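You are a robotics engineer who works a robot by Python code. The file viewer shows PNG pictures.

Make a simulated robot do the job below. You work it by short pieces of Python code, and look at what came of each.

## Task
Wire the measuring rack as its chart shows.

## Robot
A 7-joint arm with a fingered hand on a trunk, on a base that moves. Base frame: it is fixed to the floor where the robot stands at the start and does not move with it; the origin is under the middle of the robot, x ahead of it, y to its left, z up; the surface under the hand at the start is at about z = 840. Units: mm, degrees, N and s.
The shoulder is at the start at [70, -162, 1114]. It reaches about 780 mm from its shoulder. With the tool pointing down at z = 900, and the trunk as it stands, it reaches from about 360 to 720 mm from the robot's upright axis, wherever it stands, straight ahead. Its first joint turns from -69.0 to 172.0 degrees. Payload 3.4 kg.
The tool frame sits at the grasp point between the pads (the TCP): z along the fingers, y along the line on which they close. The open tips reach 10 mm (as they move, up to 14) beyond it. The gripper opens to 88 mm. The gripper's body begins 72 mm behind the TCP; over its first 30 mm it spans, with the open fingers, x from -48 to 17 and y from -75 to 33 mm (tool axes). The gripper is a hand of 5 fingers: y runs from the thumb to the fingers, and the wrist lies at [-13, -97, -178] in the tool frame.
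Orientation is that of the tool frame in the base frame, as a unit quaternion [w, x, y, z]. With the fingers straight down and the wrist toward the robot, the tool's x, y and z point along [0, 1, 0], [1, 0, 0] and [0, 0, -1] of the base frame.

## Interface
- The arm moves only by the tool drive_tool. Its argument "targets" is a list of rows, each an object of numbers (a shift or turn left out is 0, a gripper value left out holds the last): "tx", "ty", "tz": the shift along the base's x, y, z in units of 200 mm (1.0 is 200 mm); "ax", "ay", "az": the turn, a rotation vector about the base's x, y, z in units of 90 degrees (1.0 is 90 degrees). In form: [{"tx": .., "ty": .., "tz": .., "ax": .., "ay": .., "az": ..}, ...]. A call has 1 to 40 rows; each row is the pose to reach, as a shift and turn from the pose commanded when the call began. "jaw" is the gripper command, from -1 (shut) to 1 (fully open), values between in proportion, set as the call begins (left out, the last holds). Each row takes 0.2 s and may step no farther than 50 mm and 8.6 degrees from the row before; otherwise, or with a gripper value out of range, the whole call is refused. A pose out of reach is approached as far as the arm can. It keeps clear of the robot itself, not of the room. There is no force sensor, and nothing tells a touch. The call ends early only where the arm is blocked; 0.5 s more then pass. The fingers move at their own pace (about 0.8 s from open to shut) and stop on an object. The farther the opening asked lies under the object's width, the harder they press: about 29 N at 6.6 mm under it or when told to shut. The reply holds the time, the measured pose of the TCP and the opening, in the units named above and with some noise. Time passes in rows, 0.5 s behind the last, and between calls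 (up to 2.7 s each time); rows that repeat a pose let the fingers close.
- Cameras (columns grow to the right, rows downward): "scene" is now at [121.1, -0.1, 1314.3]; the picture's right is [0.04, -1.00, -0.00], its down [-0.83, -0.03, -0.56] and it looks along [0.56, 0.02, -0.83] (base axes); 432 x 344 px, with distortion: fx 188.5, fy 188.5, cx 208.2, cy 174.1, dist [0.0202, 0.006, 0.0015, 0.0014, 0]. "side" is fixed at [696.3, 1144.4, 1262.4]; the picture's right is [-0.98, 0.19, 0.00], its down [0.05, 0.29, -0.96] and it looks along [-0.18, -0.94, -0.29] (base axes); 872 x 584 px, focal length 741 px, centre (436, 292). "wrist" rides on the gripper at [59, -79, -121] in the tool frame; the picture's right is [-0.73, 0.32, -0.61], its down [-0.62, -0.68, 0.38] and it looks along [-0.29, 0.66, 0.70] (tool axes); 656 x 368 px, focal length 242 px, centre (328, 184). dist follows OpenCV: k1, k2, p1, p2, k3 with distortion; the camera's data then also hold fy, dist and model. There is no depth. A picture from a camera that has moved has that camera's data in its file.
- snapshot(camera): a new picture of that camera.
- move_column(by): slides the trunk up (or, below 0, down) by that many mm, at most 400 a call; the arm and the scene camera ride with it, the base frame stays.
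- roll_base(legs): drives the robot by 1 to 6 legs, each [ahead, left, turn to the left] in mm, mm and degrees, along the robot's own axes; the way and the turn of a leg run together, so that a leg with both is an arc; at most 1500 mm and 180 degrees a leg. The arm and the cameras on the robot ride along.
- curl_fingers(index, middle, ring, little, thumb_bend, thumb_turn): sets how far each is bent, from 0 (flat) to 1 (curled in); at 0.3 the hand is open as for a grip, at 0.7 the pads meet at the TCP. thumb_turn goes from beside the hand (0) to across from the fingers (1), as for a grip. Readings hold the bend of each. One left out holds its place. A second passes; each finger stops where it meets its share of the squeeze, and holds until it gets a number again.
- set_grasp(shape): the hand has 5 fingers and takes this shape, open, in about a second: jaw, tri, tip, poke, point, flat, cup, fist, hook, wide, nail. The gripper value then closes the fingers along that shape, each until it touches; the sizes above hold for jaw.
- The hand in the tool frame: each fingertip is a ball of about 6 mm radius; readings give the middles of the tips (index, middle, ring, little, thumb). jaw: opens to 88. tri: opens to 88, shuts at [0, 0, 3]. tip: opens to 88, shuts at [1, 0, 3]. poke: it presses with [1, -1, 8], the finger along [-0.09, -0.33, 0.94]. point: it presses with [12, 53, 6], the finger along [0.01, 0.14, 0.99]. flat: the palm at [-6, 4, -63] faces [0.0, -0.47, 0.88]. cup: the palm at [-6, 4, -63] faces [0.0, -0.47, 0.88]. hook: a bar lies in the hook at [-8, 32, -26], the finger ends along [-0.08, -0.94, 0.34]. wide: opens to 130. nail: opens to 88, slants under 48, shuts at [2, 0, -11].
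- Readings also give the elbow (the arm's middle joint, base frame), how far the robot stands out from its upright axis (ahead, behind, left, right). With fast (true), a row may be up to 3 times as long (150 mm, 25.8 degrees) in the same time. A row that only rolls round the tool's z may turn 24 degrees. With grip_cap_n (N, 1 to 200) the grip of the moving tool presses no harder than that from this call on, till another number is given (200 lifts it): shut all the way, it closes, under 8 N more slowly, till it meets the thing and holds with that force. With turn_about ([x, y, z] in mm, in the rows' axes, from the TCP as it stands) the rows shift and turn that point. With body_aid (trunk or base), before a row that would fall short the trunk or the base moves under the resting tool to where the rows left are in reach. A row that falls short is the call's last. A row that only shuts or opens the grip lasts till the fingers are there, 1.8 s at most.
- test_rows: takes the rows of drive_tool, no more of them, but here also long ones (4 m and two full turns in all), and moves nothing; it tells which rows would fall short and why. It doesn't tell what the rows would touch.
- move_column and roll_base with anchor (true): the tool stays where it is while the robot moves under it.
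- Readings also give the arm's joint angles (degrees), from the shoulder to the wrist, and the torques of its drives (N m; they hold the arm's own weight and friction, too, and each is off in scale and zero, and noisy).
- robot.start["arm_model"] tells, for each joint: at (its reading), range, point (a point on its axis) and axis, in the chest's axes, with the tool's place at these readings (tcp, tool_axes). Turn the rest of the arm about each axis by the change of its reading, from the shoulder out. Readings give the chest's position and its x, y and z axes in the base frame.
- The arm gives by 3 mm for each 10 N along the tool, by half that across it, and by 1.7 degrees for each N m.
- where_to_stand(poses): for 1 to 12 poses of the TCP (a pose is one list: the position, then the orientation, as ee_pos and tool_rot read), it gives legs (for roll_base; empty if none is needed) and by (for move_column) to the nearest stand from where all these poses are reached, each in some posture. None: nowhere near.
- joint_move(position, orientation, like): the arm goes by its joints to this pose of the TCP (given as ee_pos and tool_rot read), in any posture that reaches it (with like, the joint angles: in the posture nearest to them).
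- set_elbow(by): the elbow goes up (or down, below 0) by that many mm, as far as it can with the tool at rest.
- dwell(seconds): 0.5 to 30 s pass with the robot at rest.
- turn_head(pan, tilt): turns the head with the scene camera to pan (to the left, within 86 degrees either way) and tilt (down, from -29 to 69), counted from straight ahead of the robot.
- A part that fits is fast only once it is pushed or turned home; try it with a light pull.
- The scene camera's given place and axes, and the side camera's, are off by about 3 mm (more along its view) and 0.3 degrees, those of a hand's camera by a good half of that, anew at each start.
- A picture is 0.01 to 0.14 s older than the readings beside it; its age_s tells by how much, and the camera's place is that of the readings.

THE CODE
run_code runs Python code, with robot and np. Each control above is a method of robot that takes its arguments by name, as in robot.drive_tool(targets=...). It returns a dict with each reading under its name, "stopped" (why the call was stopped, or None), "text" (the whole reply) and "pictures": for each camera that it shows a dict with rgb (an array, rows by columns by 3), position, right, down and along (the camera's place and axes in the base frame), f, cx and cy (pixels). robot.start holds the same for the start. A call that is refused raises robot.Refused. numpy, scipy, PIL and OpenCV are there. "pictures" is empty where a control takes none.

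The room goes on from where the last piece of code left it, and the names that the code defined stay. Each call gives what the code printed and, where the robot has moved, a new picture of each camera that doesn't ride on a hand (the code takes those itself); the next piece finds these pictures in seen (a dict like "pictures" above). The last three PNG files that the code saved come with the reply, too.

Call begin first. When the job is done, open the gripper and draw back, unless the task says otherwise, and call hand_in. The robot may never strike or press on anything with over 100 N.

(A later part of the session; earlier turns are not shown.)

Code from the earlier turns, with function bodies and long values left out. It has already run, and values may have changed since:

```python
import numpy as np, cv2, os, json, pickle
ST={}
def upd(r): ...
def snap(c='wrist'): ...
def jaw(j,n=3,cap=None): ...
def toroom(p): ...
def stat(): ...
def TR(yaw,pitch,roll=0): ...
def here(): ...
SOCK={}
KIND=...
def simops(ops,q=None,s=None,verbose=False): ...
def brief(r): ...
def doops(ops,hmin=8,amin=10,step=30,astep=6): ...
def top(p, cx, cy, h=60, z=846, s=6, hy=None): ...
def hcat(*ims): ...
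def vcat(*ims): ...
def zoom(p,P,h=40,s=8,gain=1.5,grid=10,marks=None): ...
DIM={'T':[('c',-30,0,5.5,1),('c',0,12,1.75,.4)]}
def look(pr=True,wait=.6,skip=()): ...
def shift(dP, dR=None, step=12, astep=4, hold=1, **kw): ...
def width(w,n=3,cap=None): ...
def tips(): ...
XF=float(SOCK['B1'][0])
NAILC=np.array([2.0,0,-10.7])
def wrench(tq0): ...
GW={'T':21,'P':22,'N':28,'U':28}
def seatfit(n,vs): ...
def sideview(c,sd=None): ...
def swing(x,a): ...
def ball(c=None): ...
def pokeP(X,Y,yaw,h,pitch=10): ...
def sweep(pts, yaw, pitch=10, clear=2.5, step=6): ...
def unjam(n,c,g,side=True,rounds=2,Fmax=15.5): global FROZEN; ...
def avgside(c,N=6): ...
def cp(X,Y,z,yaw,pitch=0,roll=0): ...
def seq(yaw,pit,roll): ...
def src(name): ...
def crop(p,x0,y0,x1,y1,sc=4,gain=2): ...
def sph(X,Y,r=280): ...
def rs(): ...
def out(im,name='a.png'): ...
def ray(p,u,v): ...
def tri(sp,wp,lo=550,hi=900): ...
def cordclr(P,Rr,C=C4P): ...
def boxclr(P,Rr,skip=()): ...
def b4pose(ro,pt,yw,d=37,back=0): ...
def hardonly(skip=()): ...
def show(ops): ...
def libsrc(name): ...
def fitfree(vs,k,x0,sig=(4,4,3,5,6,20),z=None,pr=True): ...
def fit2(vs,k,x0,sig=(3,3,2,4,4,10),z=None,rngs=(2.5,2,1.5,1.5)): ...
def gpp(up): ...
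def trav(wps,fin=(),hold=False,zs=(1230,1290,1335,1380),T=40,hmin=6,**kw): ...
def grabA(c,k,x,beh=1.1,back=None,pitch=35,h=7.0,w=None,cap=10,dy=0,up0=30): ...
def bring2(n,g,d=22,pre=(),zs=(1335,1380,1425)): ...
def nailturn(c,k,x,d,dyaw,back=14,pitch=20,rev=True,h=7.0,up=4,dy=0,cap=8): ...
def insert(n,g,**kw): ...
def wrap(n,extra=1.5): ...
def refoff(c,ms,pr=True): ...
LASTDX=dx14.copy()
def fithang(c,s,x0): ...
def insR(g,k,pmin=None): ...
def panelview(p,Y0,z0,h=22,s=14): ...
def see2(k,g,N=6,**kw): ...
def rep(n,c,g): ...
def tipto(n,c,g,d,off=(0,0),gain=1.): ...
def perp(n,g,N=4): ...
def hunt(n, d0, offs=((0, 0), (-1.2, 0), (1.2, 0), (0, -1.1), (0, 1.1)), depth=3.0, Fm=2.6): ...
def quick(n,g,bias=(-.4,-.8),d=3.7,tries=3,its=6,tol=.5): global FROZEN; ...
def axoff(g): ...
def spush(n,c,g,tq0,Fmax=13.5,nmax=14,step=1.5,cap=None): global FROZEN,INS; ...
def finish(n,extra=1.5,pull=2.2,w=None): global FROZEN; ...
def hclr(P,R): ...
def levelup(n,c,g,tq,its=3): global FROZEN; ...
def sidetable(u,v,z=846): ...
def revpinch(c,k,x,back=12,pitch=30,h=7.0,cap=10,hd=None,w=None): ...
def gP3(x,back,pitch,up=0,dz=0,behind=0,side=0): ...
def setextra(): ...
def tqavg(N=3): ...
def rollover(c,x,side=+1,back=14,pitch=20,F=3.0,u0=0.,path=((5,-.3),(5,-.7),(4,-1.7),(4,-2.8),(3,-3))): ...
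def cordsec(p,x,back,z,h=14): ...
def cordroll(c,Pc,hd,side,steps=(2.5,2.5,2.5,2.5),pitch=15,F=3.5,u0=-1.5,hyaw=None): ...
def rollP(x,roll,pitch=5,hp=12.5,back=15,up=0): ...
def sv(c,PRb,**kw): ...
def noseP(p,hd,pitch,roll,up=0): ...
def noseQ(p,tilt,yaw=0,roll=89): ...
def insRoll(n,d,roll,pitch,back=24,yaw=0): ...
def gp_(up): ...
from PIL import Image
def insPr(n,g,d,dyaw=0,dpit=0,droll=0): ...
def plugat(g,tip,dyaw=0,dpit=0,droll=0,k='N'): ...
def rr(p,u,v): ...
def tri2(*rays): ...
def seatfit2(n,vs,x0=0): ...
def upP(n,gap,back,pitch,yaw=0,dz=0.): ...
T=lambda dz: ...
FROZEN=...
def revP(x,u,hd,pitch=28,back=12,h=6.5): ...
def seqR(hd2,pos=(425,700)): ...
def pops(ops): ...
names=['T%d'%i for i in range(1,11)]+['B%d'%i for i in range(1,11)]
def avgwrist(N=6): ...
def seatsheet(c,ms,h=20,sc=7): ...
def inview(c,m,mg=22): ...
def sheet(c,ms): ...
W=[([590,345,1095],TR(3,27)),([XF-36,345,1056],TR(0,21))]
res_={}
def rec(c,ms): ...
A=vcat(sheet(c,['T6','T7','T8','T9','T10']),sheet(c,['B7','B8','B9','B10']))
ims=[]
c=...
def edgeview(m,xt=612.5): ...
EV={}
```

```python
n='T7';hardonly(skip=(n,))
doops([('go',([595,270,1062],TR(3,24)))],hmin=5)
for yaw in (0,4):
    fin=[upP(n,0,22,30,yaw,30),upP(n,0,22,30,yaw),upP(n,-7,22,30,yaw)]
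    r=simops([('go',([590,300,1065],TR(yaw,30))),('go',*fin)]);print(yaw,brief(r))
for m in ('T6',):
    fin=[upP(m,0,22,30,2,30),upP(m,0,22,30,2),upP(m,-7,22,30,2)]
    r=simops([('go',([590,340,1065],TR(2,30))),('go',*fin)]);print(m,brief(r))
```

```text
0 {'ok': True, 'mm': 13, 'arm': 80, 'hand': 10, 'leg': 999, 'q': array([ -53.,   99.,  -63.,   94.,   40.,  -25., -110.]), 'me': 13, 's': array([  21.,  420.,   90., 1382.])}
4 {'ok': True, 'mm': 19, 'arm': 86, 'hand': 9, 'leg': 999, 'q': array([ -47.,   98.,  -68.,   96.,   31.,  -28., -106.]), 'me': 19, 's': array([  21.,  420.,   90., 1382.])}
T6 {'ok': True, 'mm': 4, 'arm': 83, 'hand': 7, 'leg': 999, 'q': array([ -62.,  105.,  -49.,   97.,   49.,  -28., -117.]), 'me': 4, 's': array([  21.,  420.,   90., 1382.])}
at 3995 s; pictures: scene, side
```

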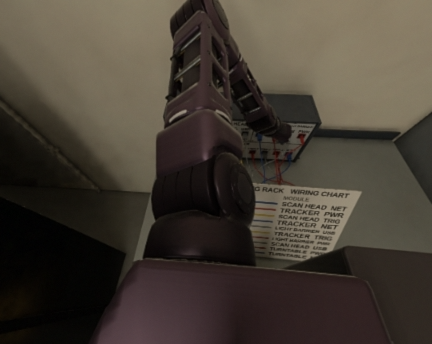

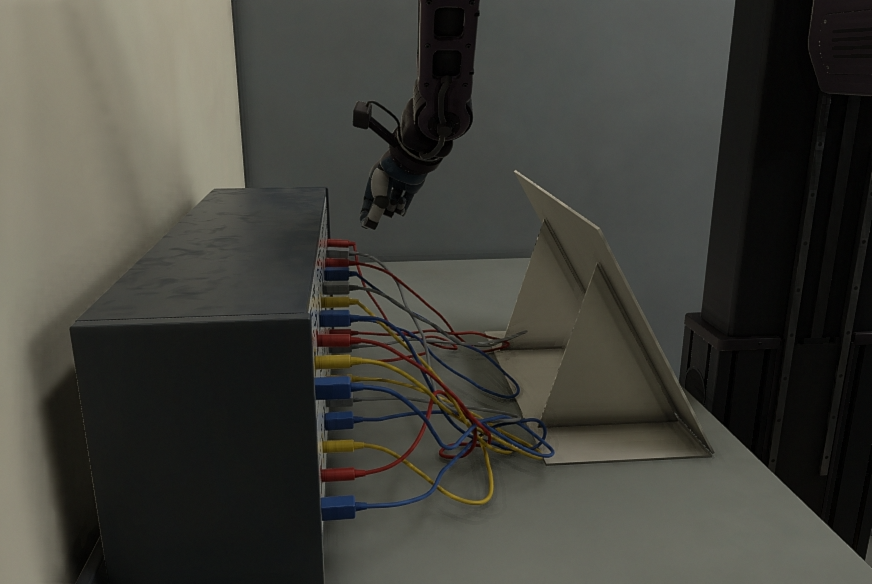

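```python
def sidex(ms,N=16):
    c=look(pr=False);s=avgside(c,N);return {m:round(float(seatfit(m,[s])[0]),2) for m in ms},s
def repress_down(n,yaw=3,pitch=30,back=22,w=None):
    k=KIND[n];hardonly(skip=(n,));Y=SOCK[n][1];width(w or GW[k],4,cap=200)
    doops([('go',([588,Y,1062],TR(yaw,pitch)))],hmin=5);LASTDX[:]=0;c=look()
    x0,s0=sidex(['T4','T5','T6','T7','T8','T9','T10']);print(x0)
    T=lambda dz:upP(n,0,back,pitch,yaw,dz)
    sv(c,T(18),step=8);c=look();sv(c,T(7),step=4);c=look();tq=np.array(ST['joint torques'])
    sv(c,T(-.3),step=3);c=look();print((c['P']+c['R']@NAILC-SOCK[n]).round(1),wrench(tq).round(1))
    return c,x0,s0
c,x0,s0=repress_down('T7');s=sideview(c)
out(hcat(zoom(s,SOCK[n]-[25,0,0],35,8,gain=2),zoom(c,SOCK[n]-[15,0,0],47,6,gain=2)))
```

```text
loc 51 [-0.35  0.77  0.18 -0.09  0.02 -0.04] rms 0.06
{'T4': 0.01, 'T5': 0.17, 'T6': -0.02, 'T7': -0.77, 'T8': -0.17, 'T9': -0.38, 'T10': -0.36}
loc 34 [-0.15  0.22 -0.38 -0.07 -0.08  0.02] rms 0.07
loc 39 [-0.67 -0.27  1.73 -0.05 -0.   -0.06] rms 0.06
loc 52 [ 0.03  0.85 -0.27 -0.12 -0.04  0.05] rms 0.12
[-21.6  -0.3  -0.8] [ 0.8  0.1 -1.1]
at 4004 s; pictures: scene, side, a.png
```

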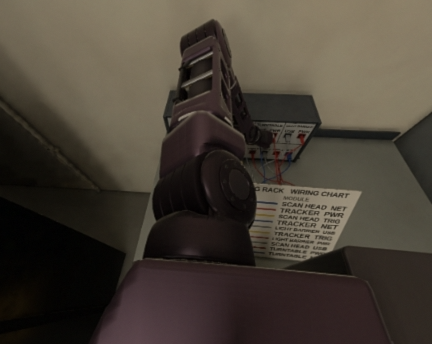

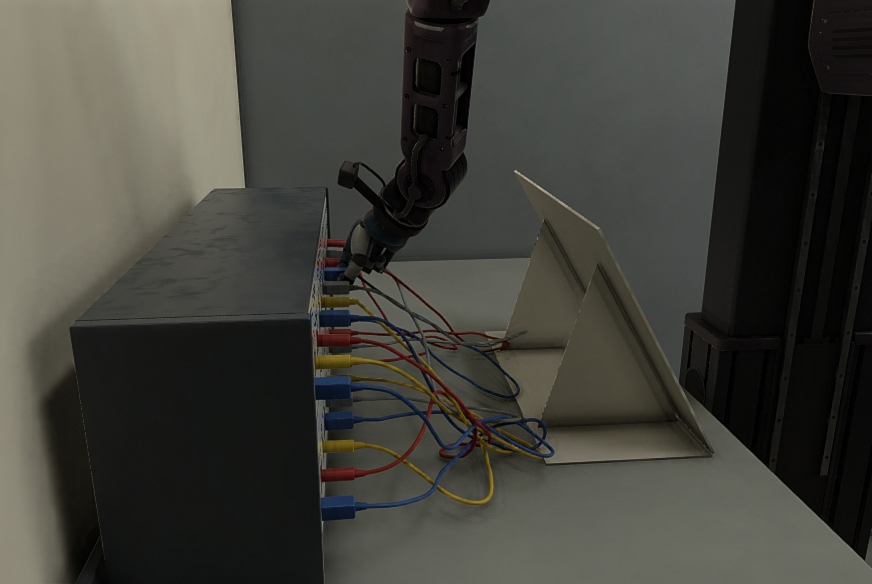

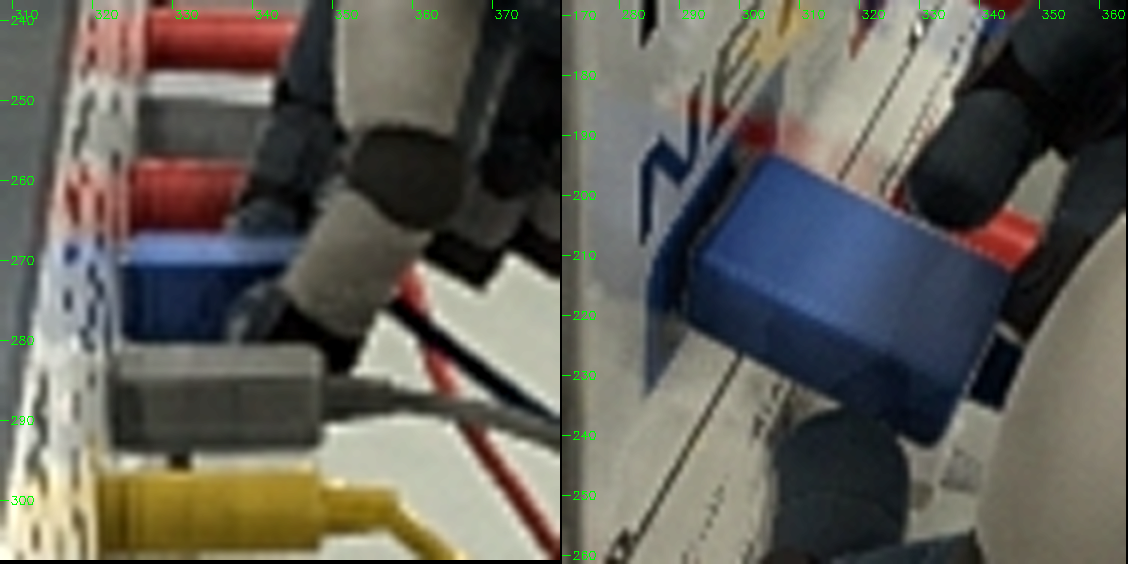

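```python
def repress_push(n,x0,Fm=14):
    global FROZEN
    k=KIND[n];FROZEN=True;ims=[]
    try:
        jaw(-1,7,cap=5);tq=np.array(ST['joint torques']);jaw(-1,2,cap=10);jaw(-1,2,cap=17);print(tips(),wrench(tq).round(1))
        c=avgwrist(5);ims.append(zoom(c,SOCK[n]-[6,0,0],22,9,gain=2));H=[]
        for i in range(9):
            shift([1.3,0,0]);F=wrench(tq);H.append(F.round(0).tolist())
            if F[0]>Fm or tips()[0]<6: break
        print(H,tips());c=avgwrist(5);ims.append(zoom(c,SOCK[n]-[6,0,0],22,9,gain=2))
        for i in range(6):
            f=wrench(tq)[0]
            if f<2.5: break
            shift([-max(.8,(f-1.5)/2.6),0,0],step=2)
        print('unloaded',wrench(tq).round(1));width(GW[k],5);c=avgwrist(5);ims.append(zoom(c,SOCK[n]-[6,0,0],22,9,gain=2))
        shift([-3,0,22],step=5)
    finally: FROZEN=False
    doops([('go',([588,SOCK[n][1],1062],TR(3,30)))],hmin=5)
    x1,s1=sidex(list(x0));print({m:(x0[m],x1[m]) for m in x0});return hcat(*ims)
out(repress_push('T7',x0))
```

```text
(11.0, [1.9, 9.2, -10.1], [1.8, -15.3, -11.2]) [-0.6  1.4  1.1]
[[2.0, 1.0, 1.0], [4.0, 0.0, -0.0], [6.0, 0.0, -0.0], [8.0, 1.0, -1.0], [10.0, 1.0, -1.0], [11.0, 1.0, -0.0], [13.0, 1.0, 0.0], [13.0, 1.0, -2.0], [13.0, 2.0, -1.0]] (11.5, [3.0, 10.8, -9.4], [0.5, -13.8, -12.1])
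unloaded [0.5 3.9 2.9]
{'T4': (0.01, -0.06), 'T5': (0.17, 0.17), 'T6': (-0.02, 0.0), 'T7': (-0.77, -0.69), 'T8': (-0.17, -0.06), 'T9': (-0.38, -0.31), 'T10': (-0.36, -0.59)}
at 4022 s; pictures: scene, side, a.png
```

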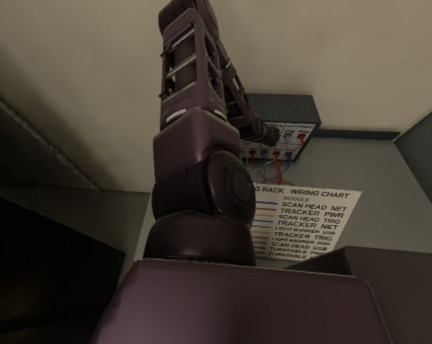

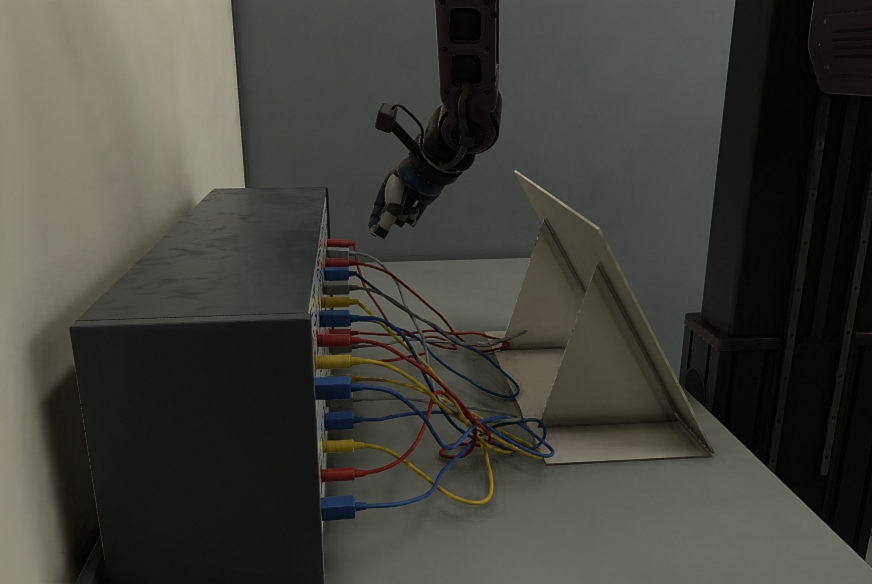

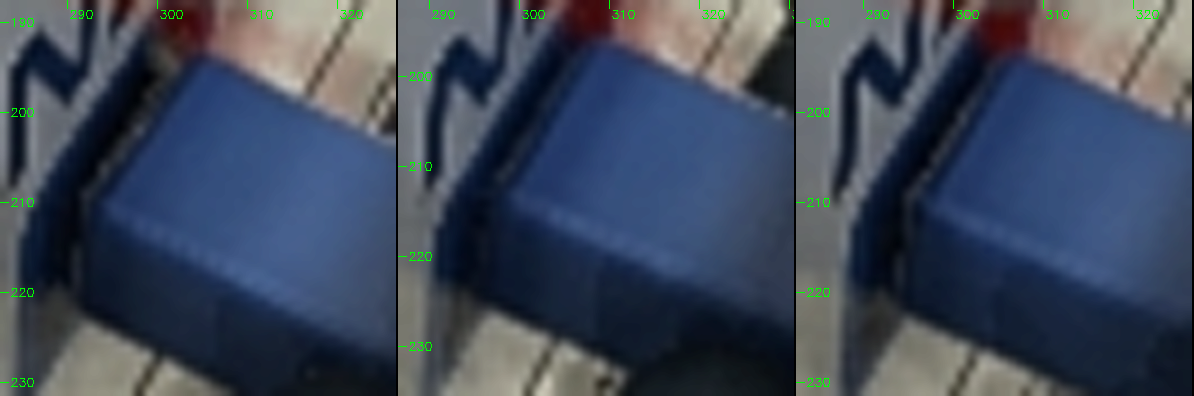

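```python
setextra();ims=[]
for W in [([545,290,1075],TR(5,25)),([520,200,1050],TR(10,22))]:
    ops=[('go',W)];r=simops(ops);print(brief(r))
    if r['ok'] and r['arm']>20 and r['hand']>15:
        doops(ops);c=avgwrist(5);ims.append(np.clip(c['rgb']*1.7,0,255).astype(np.uint8))
for i,im in enumerate(ims): Image.fromarray(im).resize((1640,920),Image.LANCZOS).save('/tmp/a%d.png'%(i+1))
stat()
```

```text
{'ok': True, 'mm': 22, 'arm': 103, 'hand': 74, 'leg': 999, 'q': array([-38., 109., -88., 122.,   3., -36., -81.]), 'me': 22, 's': array([  20.,  420.,   90., 1383.])}
{'ok': True, 'mm': 24, 'arm': 73, 'hand': 59, 'leg': 999, 'q': array([ -38.,   93., -102.,  113.,  -18.,  -46.,  -68.]), 'me': 28, 's': array([  20.,  420.,   90., 1383.])}
t 4025.3 P [ 518.2  198.3 1053.1] ypr [10.1 21.9 -0.2] q [ -39.   93. -101.  114.  -18.  -47.  -67.] elb [ 487.  476. 1377.] w 26.5 stand [  20.  419.   90. 1383.] clr ('chart', 74.2)
at 4025 s; pictures: scene, side, a1.png, a2.png
```

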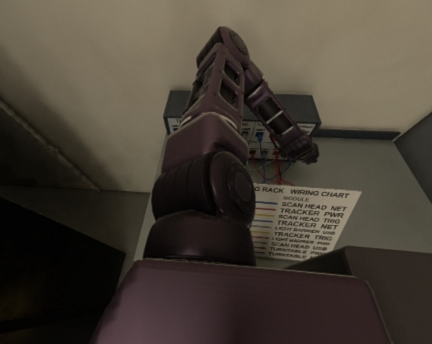

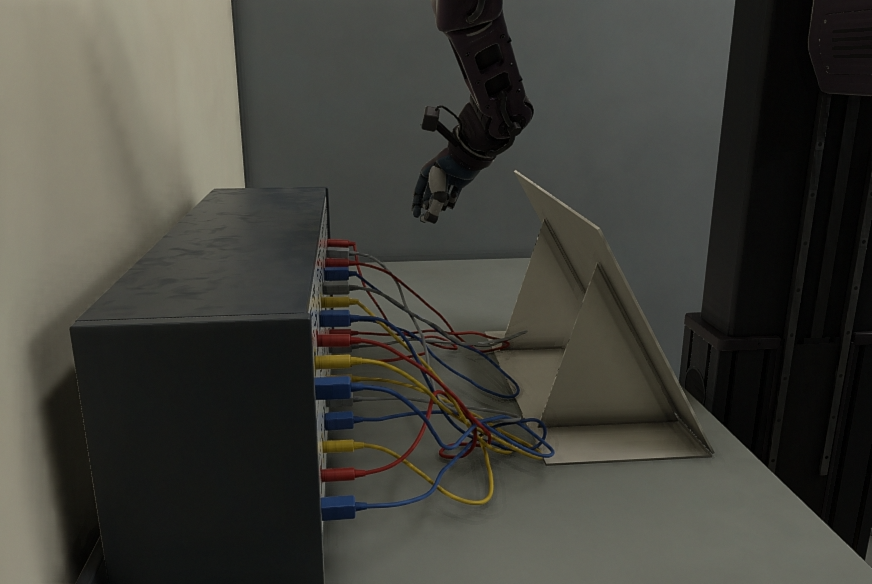

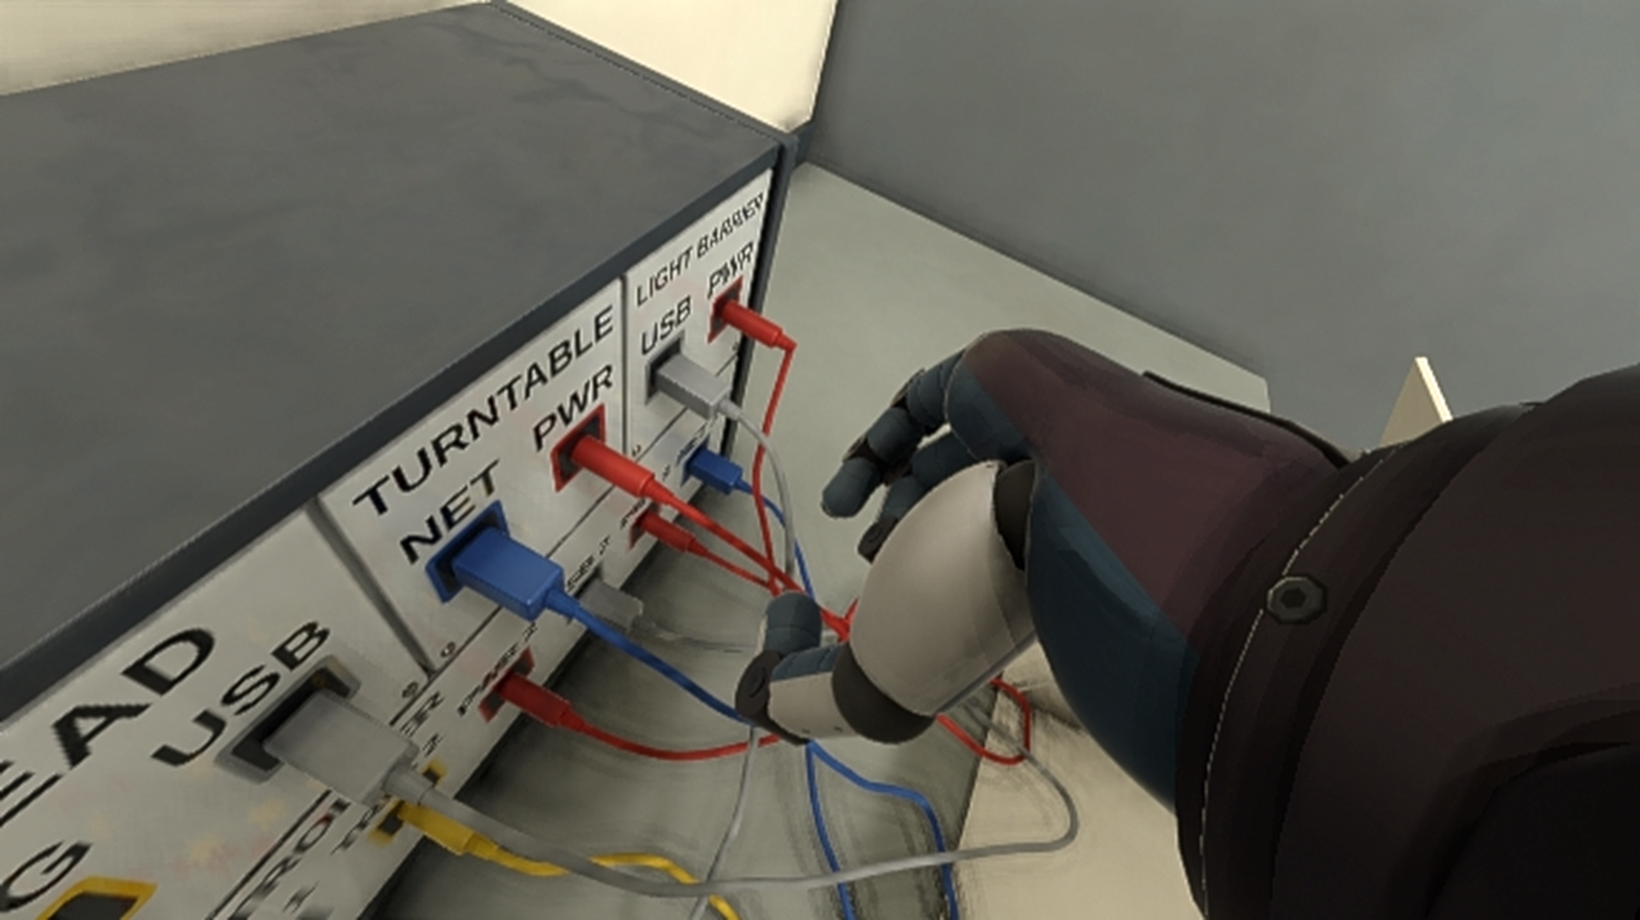

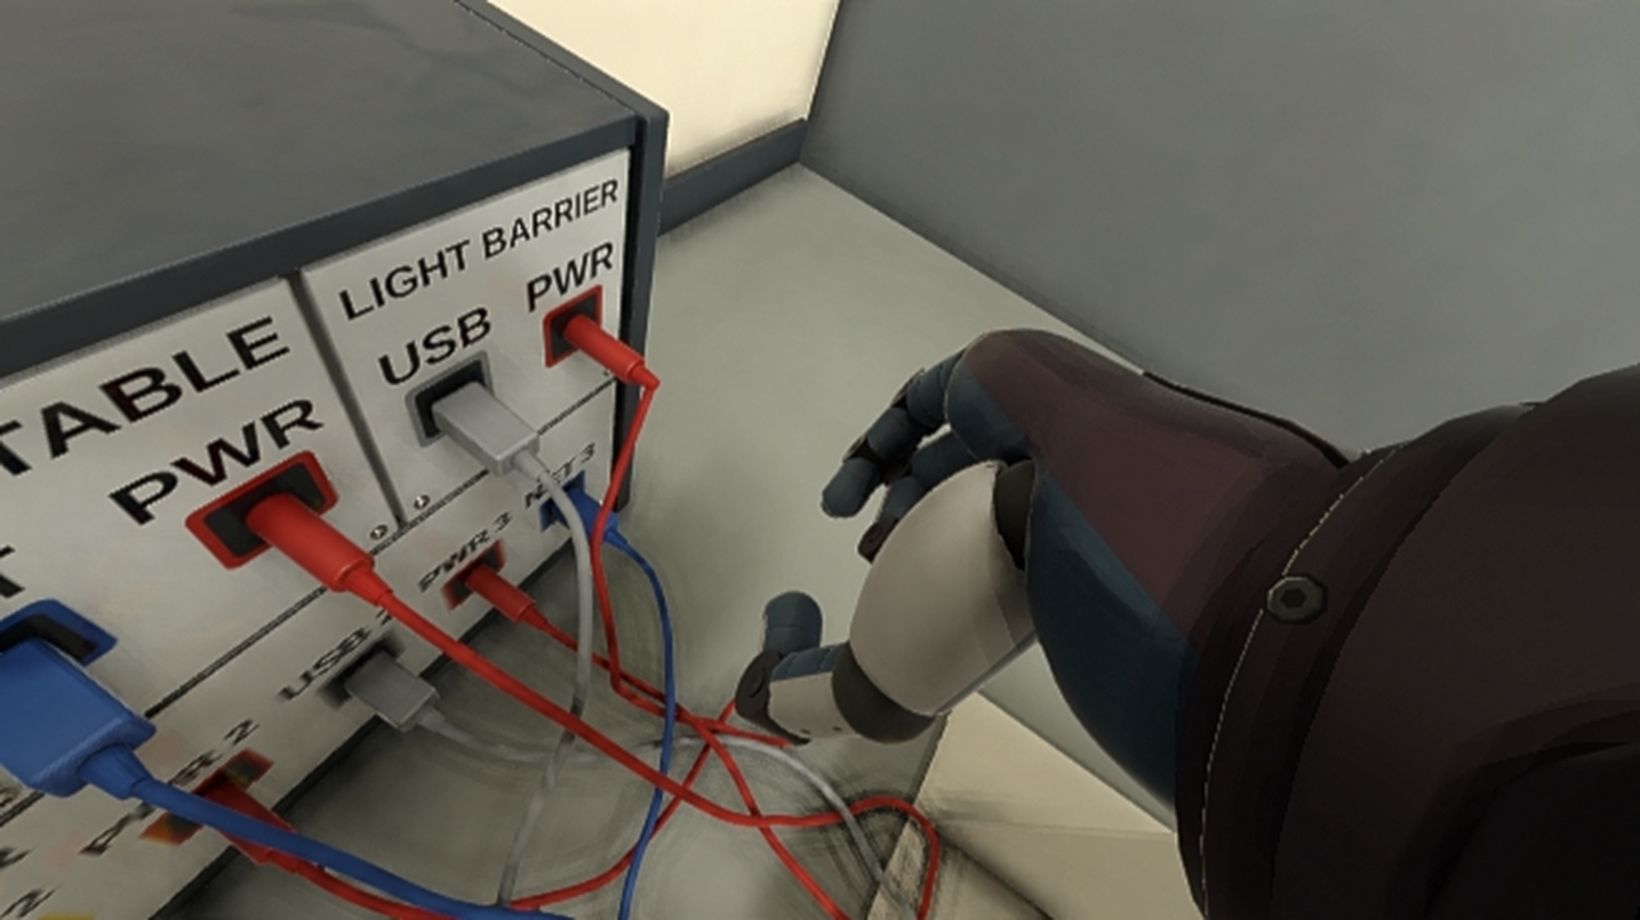

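```python
ims=[]
for W in [([500,170,990],TR(0,20)),([475,200,960],TR(-15,18))]:
    ops=[('go',W)];r=simops(ops);print(brief(r))
    if r['ok'] and r['arm']>20 and r['hand']>12 and r['mm']>4:
        doops(ops);c=avgwrist(8);ims.append(zoom(c,[505,215,860],75,7,gain=1.8))
for i,im in enumerate(ims): Image.fromarray(im).save('/tmp/a%d.png'%(i+1))
stat()
```

```text
{'ok': True, 'mm': 28, 'arm': 29, 'hand': 32, 'leg': 999, 'q': array([-36.,  84., -98., 102.,  -9., -35., -68.]), 'me': 30, 's': array([  20.,  419.,   90., 1383.])}
{'ok': True, 'mm': 33, 'arm': 25, 'hand': 32, 'leg': 999, 'q': array([-29.,  85., -96., 103.,  14., -23., -80.]), 'me': 37, 's': array([  21.,  420.,   90., 1381.])}
t 4028.5 P [475.4 200.4 961.3] ypr [-14.9  17.8  -0.3] q [-29.  86. -96. 103.  15. -23. -81.] elb [ 486.  459. 1338.] w 26.5 stand [  21.  420.   90. 1381.] clr ('chart', 24.0)
at 4029 s; pictures: scene, side, a1.png, a2.png
```

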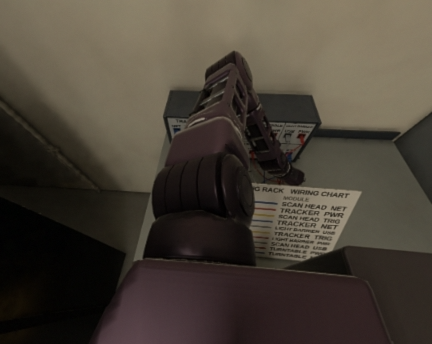

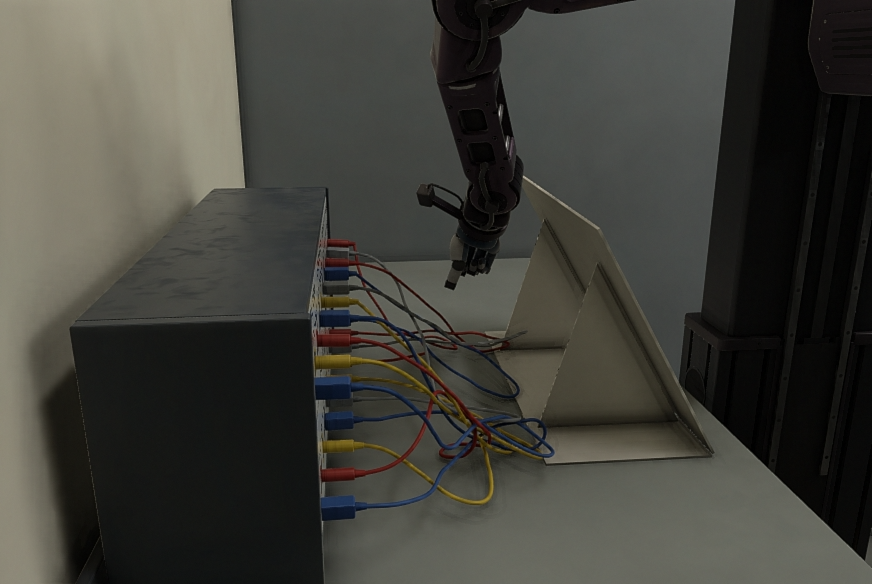

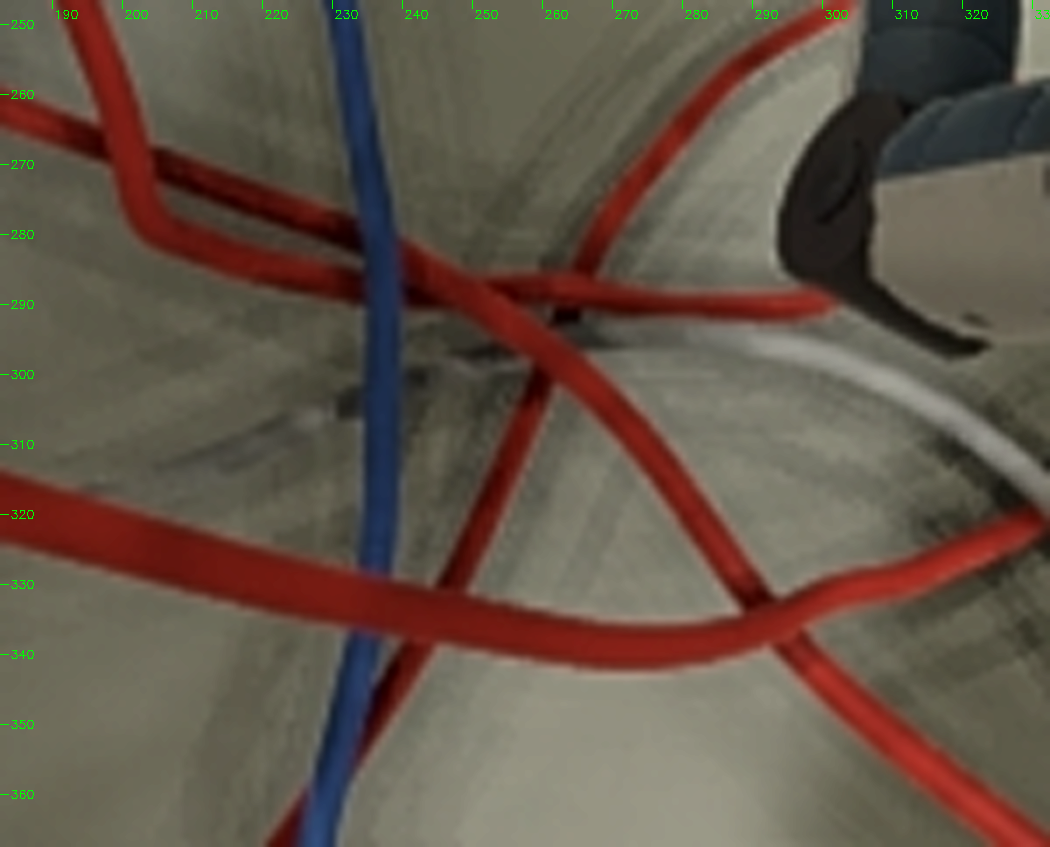

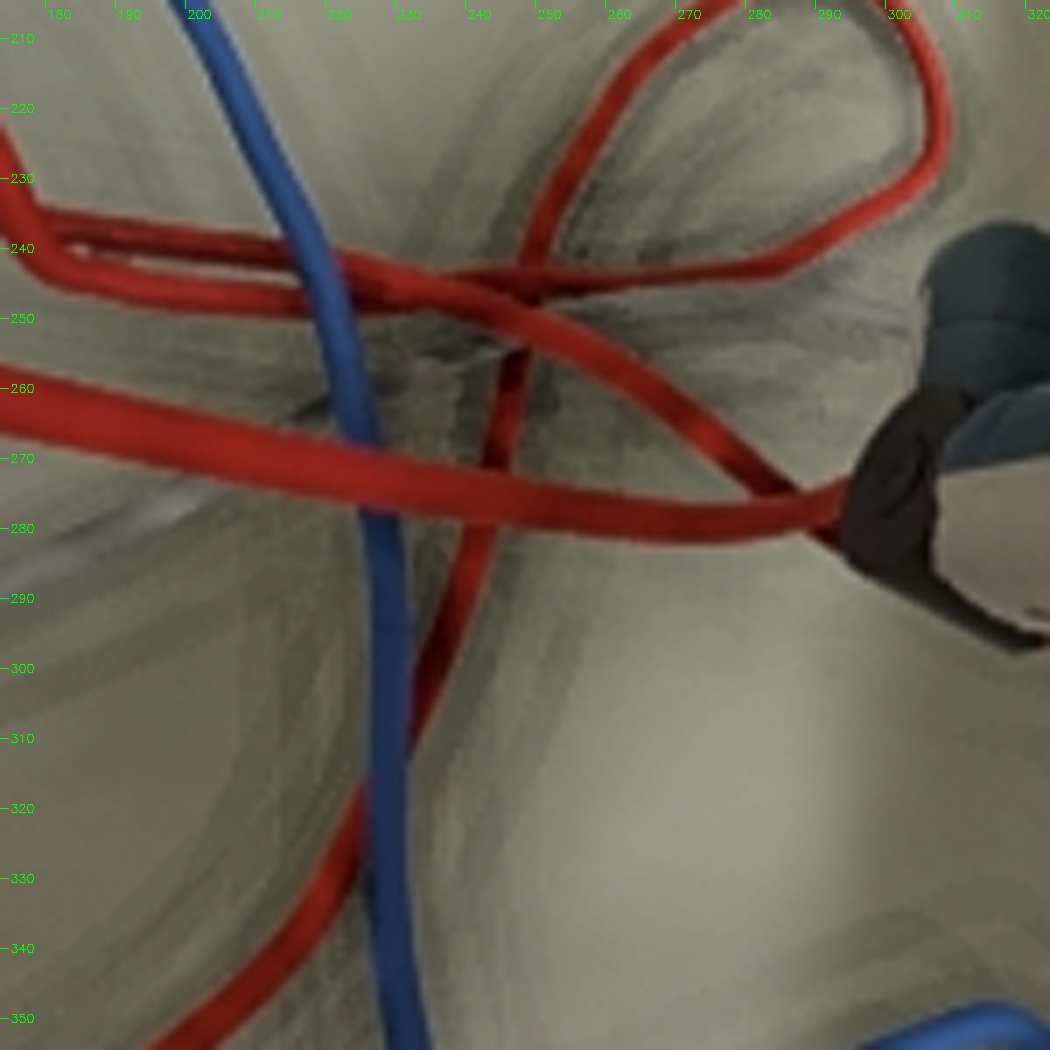

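```python
ops=[('go',([505,205,1000],TR(-5,20)),([535,230,1080],TR(5,25)),([535,400,1110],TR(10,28)))];r=simops(ops,verbose=True);print(brief(r))
doops(ops);stat()
ims=[]
for W in [([500,440,1060],TR(0,20)),([490,470,1040],TR(35,25))]:
    ops=[('go',W)];r=simops(ops);print(brief(r))
    if r['ok'] and r['arm']>20 and r['hand']>15 and r['mm']>4:
        doops(ops);c=avgwrist(6);ims.append(np.clip(c['rgb']*1.7,0,255).astype(np.uint8))
for i,im in enumerate(ims): Image.fromarray(im).resize((1640,920),Image.LANCZOS).save('/tmp/a%d.png'%(i+1))
stat()
```

```text
go True [ 535.  400. 1110.] [-41. 125. -72. 135.  22. -41. -94.] 9 34 36
{'ok': True, 'mm': 9, 'arm': 34, 'hand': 36, 'leg': 999, 'q': array([-41., 125., -72., 135.,  22., -41., -94.]), 'me': 9, 's': array([  21.,  420.,   90., 1381.])}
t 4031.2 P [ 535.8  401.  1109.9] ypr [ 9.7 27.9  0.1] q [-39. 126. -73. 136.  23. -41. -95.] elb [ 449.  595. 1494.] w 26.5 stand [  21.  421.   90. 1380.] clr ('chart', 118.9)
{'ok': True, 'mm': 10, 'arm': 91, 'hand': 60, 'leg': 999, 'q': array([ -55.,  128.,  -51.,  130.,   51.,  -28., -107.]), 'me': 11, 's': array([  21.,  421.,   90., 1380.])}
{'ok': True, 'mm': 6, 'arm': 43, 'hand': 14, 'leg': 999, 'q': array([ -57.,  113.,  -44.,  138.,   18.,  -69., -108.]), 'me': 6, 's': array([  22.,  421.,   90., 1380.])}
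t 4032.9 P [ 499.6  438.8 1059.2] ypr [ 0.2 20.4  0.2] q [ -52.  126.  -52.  131.   52.  -31. -108.] elb [ 442.  629. 1467.] w 26.5 stand [  22.  421.   90. 1380.] clr ('chart', 88.9)
at 4033 s; pictures: scene, side, a1.png
```

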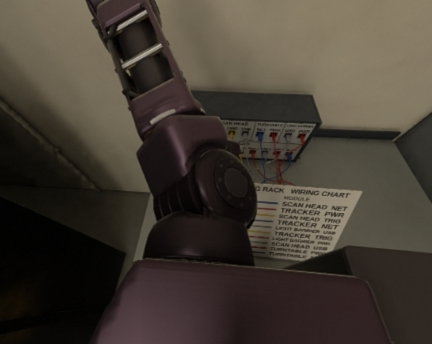

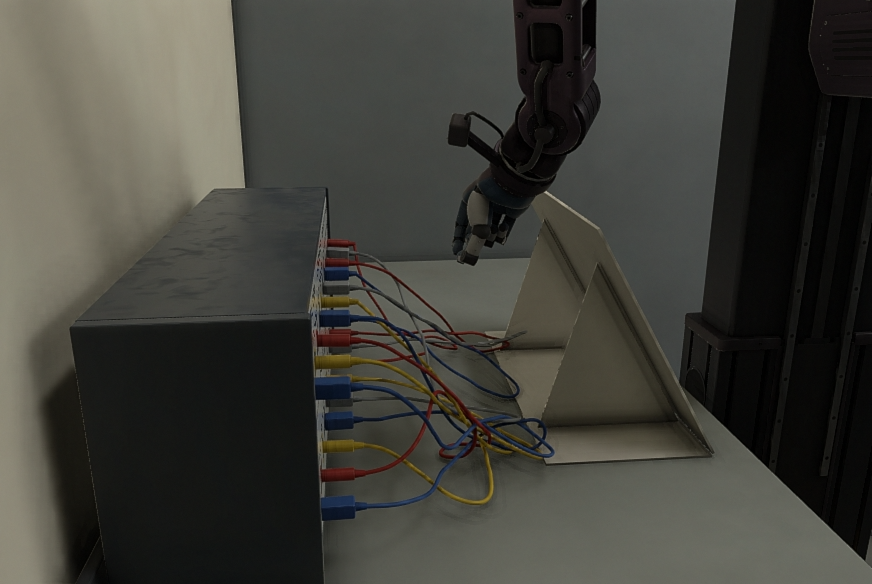

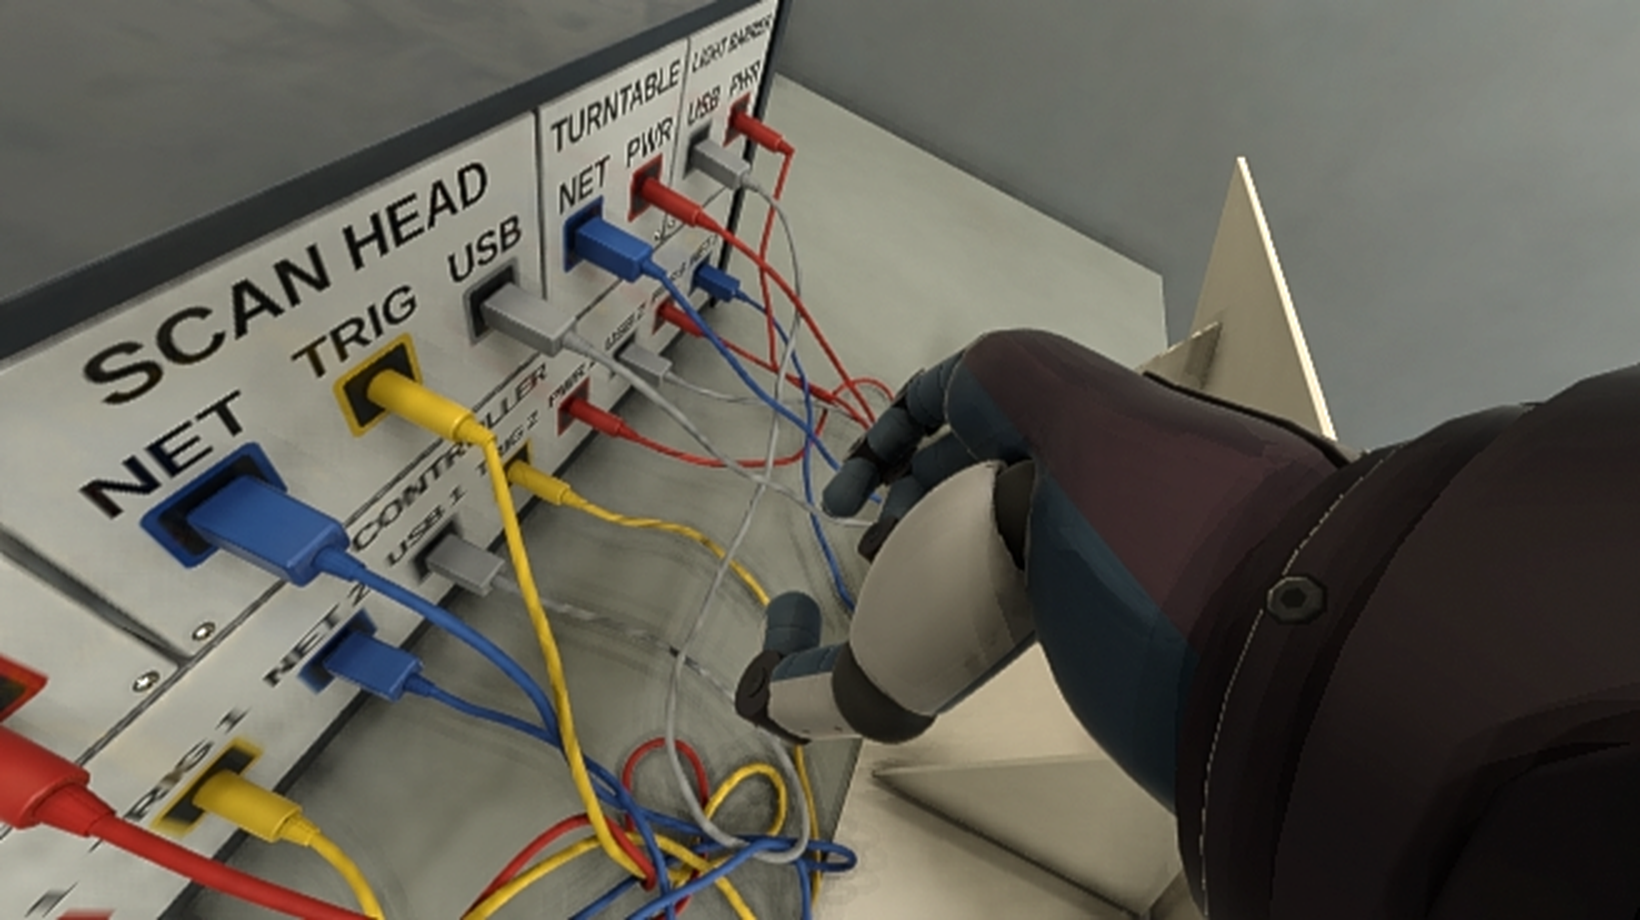

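```python
ops=[('go',([520,440,1130],TR(5,28))),('anchor',-60,470),('go',([500,520,1210],TR(10,40))),('base',-170,560),('go',([380,640,1230],TR(10,45)))]
r=simops(ops,verbose=True);print(brief(r))
if r['ok'] and r['arm']>25 and r['hand']>30 and r['mm']>4:
    doops(ops);upd(robot.set_grasp(shape='jaw'));jaw(1,5,cap=200);stat();print(tips())
```

```text
go True [ 520.  440. 1130.] [ -41.  135.  -65.  139.   41.  -35. -102.] 5 113 77
   anchor True [ 520.  440. 1130.] [ -38.  128.  -78.  121.   34.  -22. -106.] 5 113 77
   go True [ 500.  520. 1210.] [ -33.  146.  -72.  136.   42.  -34. -108.] 1 113 77
   base True [ 390.  610. 1210.] [ -33.  146.  -72.  136.   42.  -34. -108.] 1 113 77
   go True [ 380.  640. 1230.] [ -17.  145.  -66.  139.   57.  -52. -123.] 1 113 77
{'ok': True, 'mm': 1, 'arm': 113, 'hand': 77, 'leg': 111, 'q': array([ -17.,  145.,  -66.,  139.,   57.,  -52., -123.]), 'me': 2, 's': array([-170.,  560.,   90., 1380.])}
at 4033 s; pictures: none, as the robot has not moved
```

```python
ops=[('go',([520,440,1105],TR(5,26))),('anchor',-90,470),('go',([520,500,1125],TR(10,32))),('col',1425),('base',-175,600),('go',([390,660,1180],TR(12,35)))]
r=simops(ops,verbose=True);print(brief(r))
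if r['ok'] and r['arm']>25 and r['hand']>30 and r['mm']>4:
    doops(ops);upd(robot.set_grasp(shape='jaw'));jaw(1,5,cap=200);stat();print(tips())
```

```text
go True [ 520.  440. 1105.] [ -44.  131.  -61.  135.   42.  -35. -104.] 9 104 74
   anchor True [ 520.  440. 1105.] [ -47.  124.  -73.  111.   40.  -14. -111.] 9 104 74
   go True [ 520.  500. 1125.] [ -47.  131.  -67.  117.   42.  -23. -109.] 9 104 74
   col True [ 520.  500. 1170.] [ -47.  131.  -67.  117.   42.  -23. -109.] 9 104 74
   base True [ 435.  630. 1170.] [ -47.  131.  -67.  117.   42.  -23. -109.] 9 104 74
   go True [ 390.  660. 1180.] [ -44.  136.  -61.  129.   41.  -35. -105.] 9 104 74
{'ok': True, 'mm': 9, 'arm': 104, 'hand': 74, 'leg': 114, 'q': array([ -44.,  136.,  -61.,  129.,   41.,  -35., -105.]), 'me': 11, 's': array([-175.,  600.,   90., 1425.])}
t 4045.0 P [ 389.5  660.9 1179.1] ypr [12.  35.   0.3] q [ -46.  136.  -62.  129.   40.  -33. -102.] elb [ 215.  830. 1560.] w 82.6 stand [-176.  599.   90. 1424.] clr ('chart', 289.2)
(82.6, [5.1, 48.6, 2.0], [0.5, -49.3, 0.9])
at 4045 s; pictures: scene, side
```

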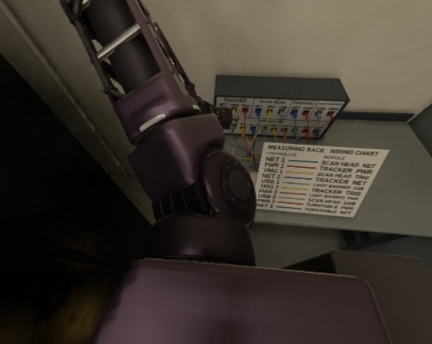

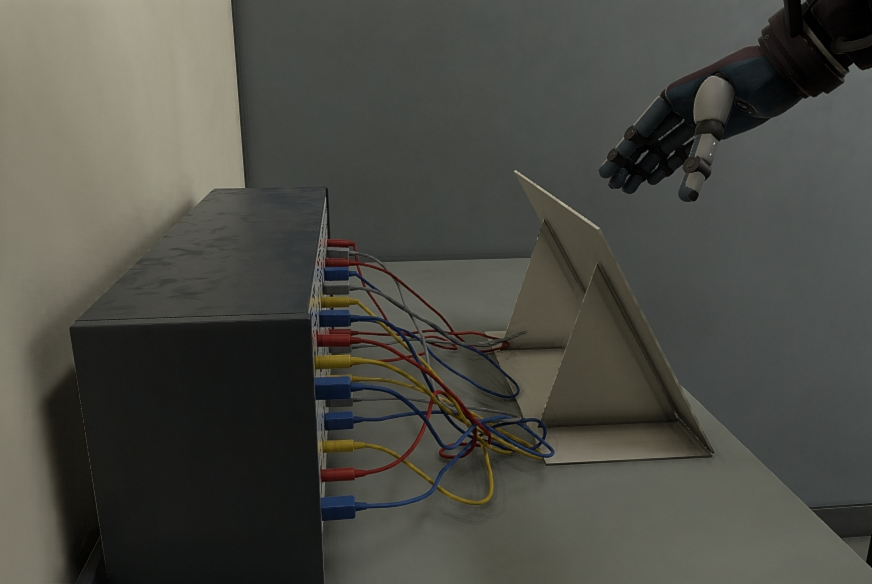

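```python
upd(robot.dwell(seconds=15))
x1,s1=sidex(names,16);print(x1)
a=robot.start['pictures']['side']['rgb'];b=s1['rgb']
Image.fromarray(np.clip(np.vstack([a[150:584,50:850],b[150:584,50:850]])*1.5,0,255).astype(np.uint8)).save('/tmp/a1.png')
S=np.mean([snap('scene')['rgb'].astype(float) for i in range(8)],0)
Image.fromarray(np.clip(S[70:225,205:400]*1.6,0,255).astype(np.uint8)).resize((1365,1085),Image.LANCZOS).save('/tmp/a2.png')
```

```text
{'T1': 0.22, 'T2': 0.16, 'T3': 0.03, 'T4': 0.1, 'T5': 0.26, 'T6': -0.16, 'T7': -0.61, 'T8': -0.26, 'T9': -0.33, 'T10': -0.5, 'B1': 0.19, 'B2': 0.18, 'B3': 0.83, 'B4': -0.18, 'B5': -0.34, 'B6': -0.39, 'B7': 0.0, 'B8': -0.31, 'B9': 0.04, 'B10': -0.92}
at 4061 s; pictures: scene, side, a1.png, a2.png
```

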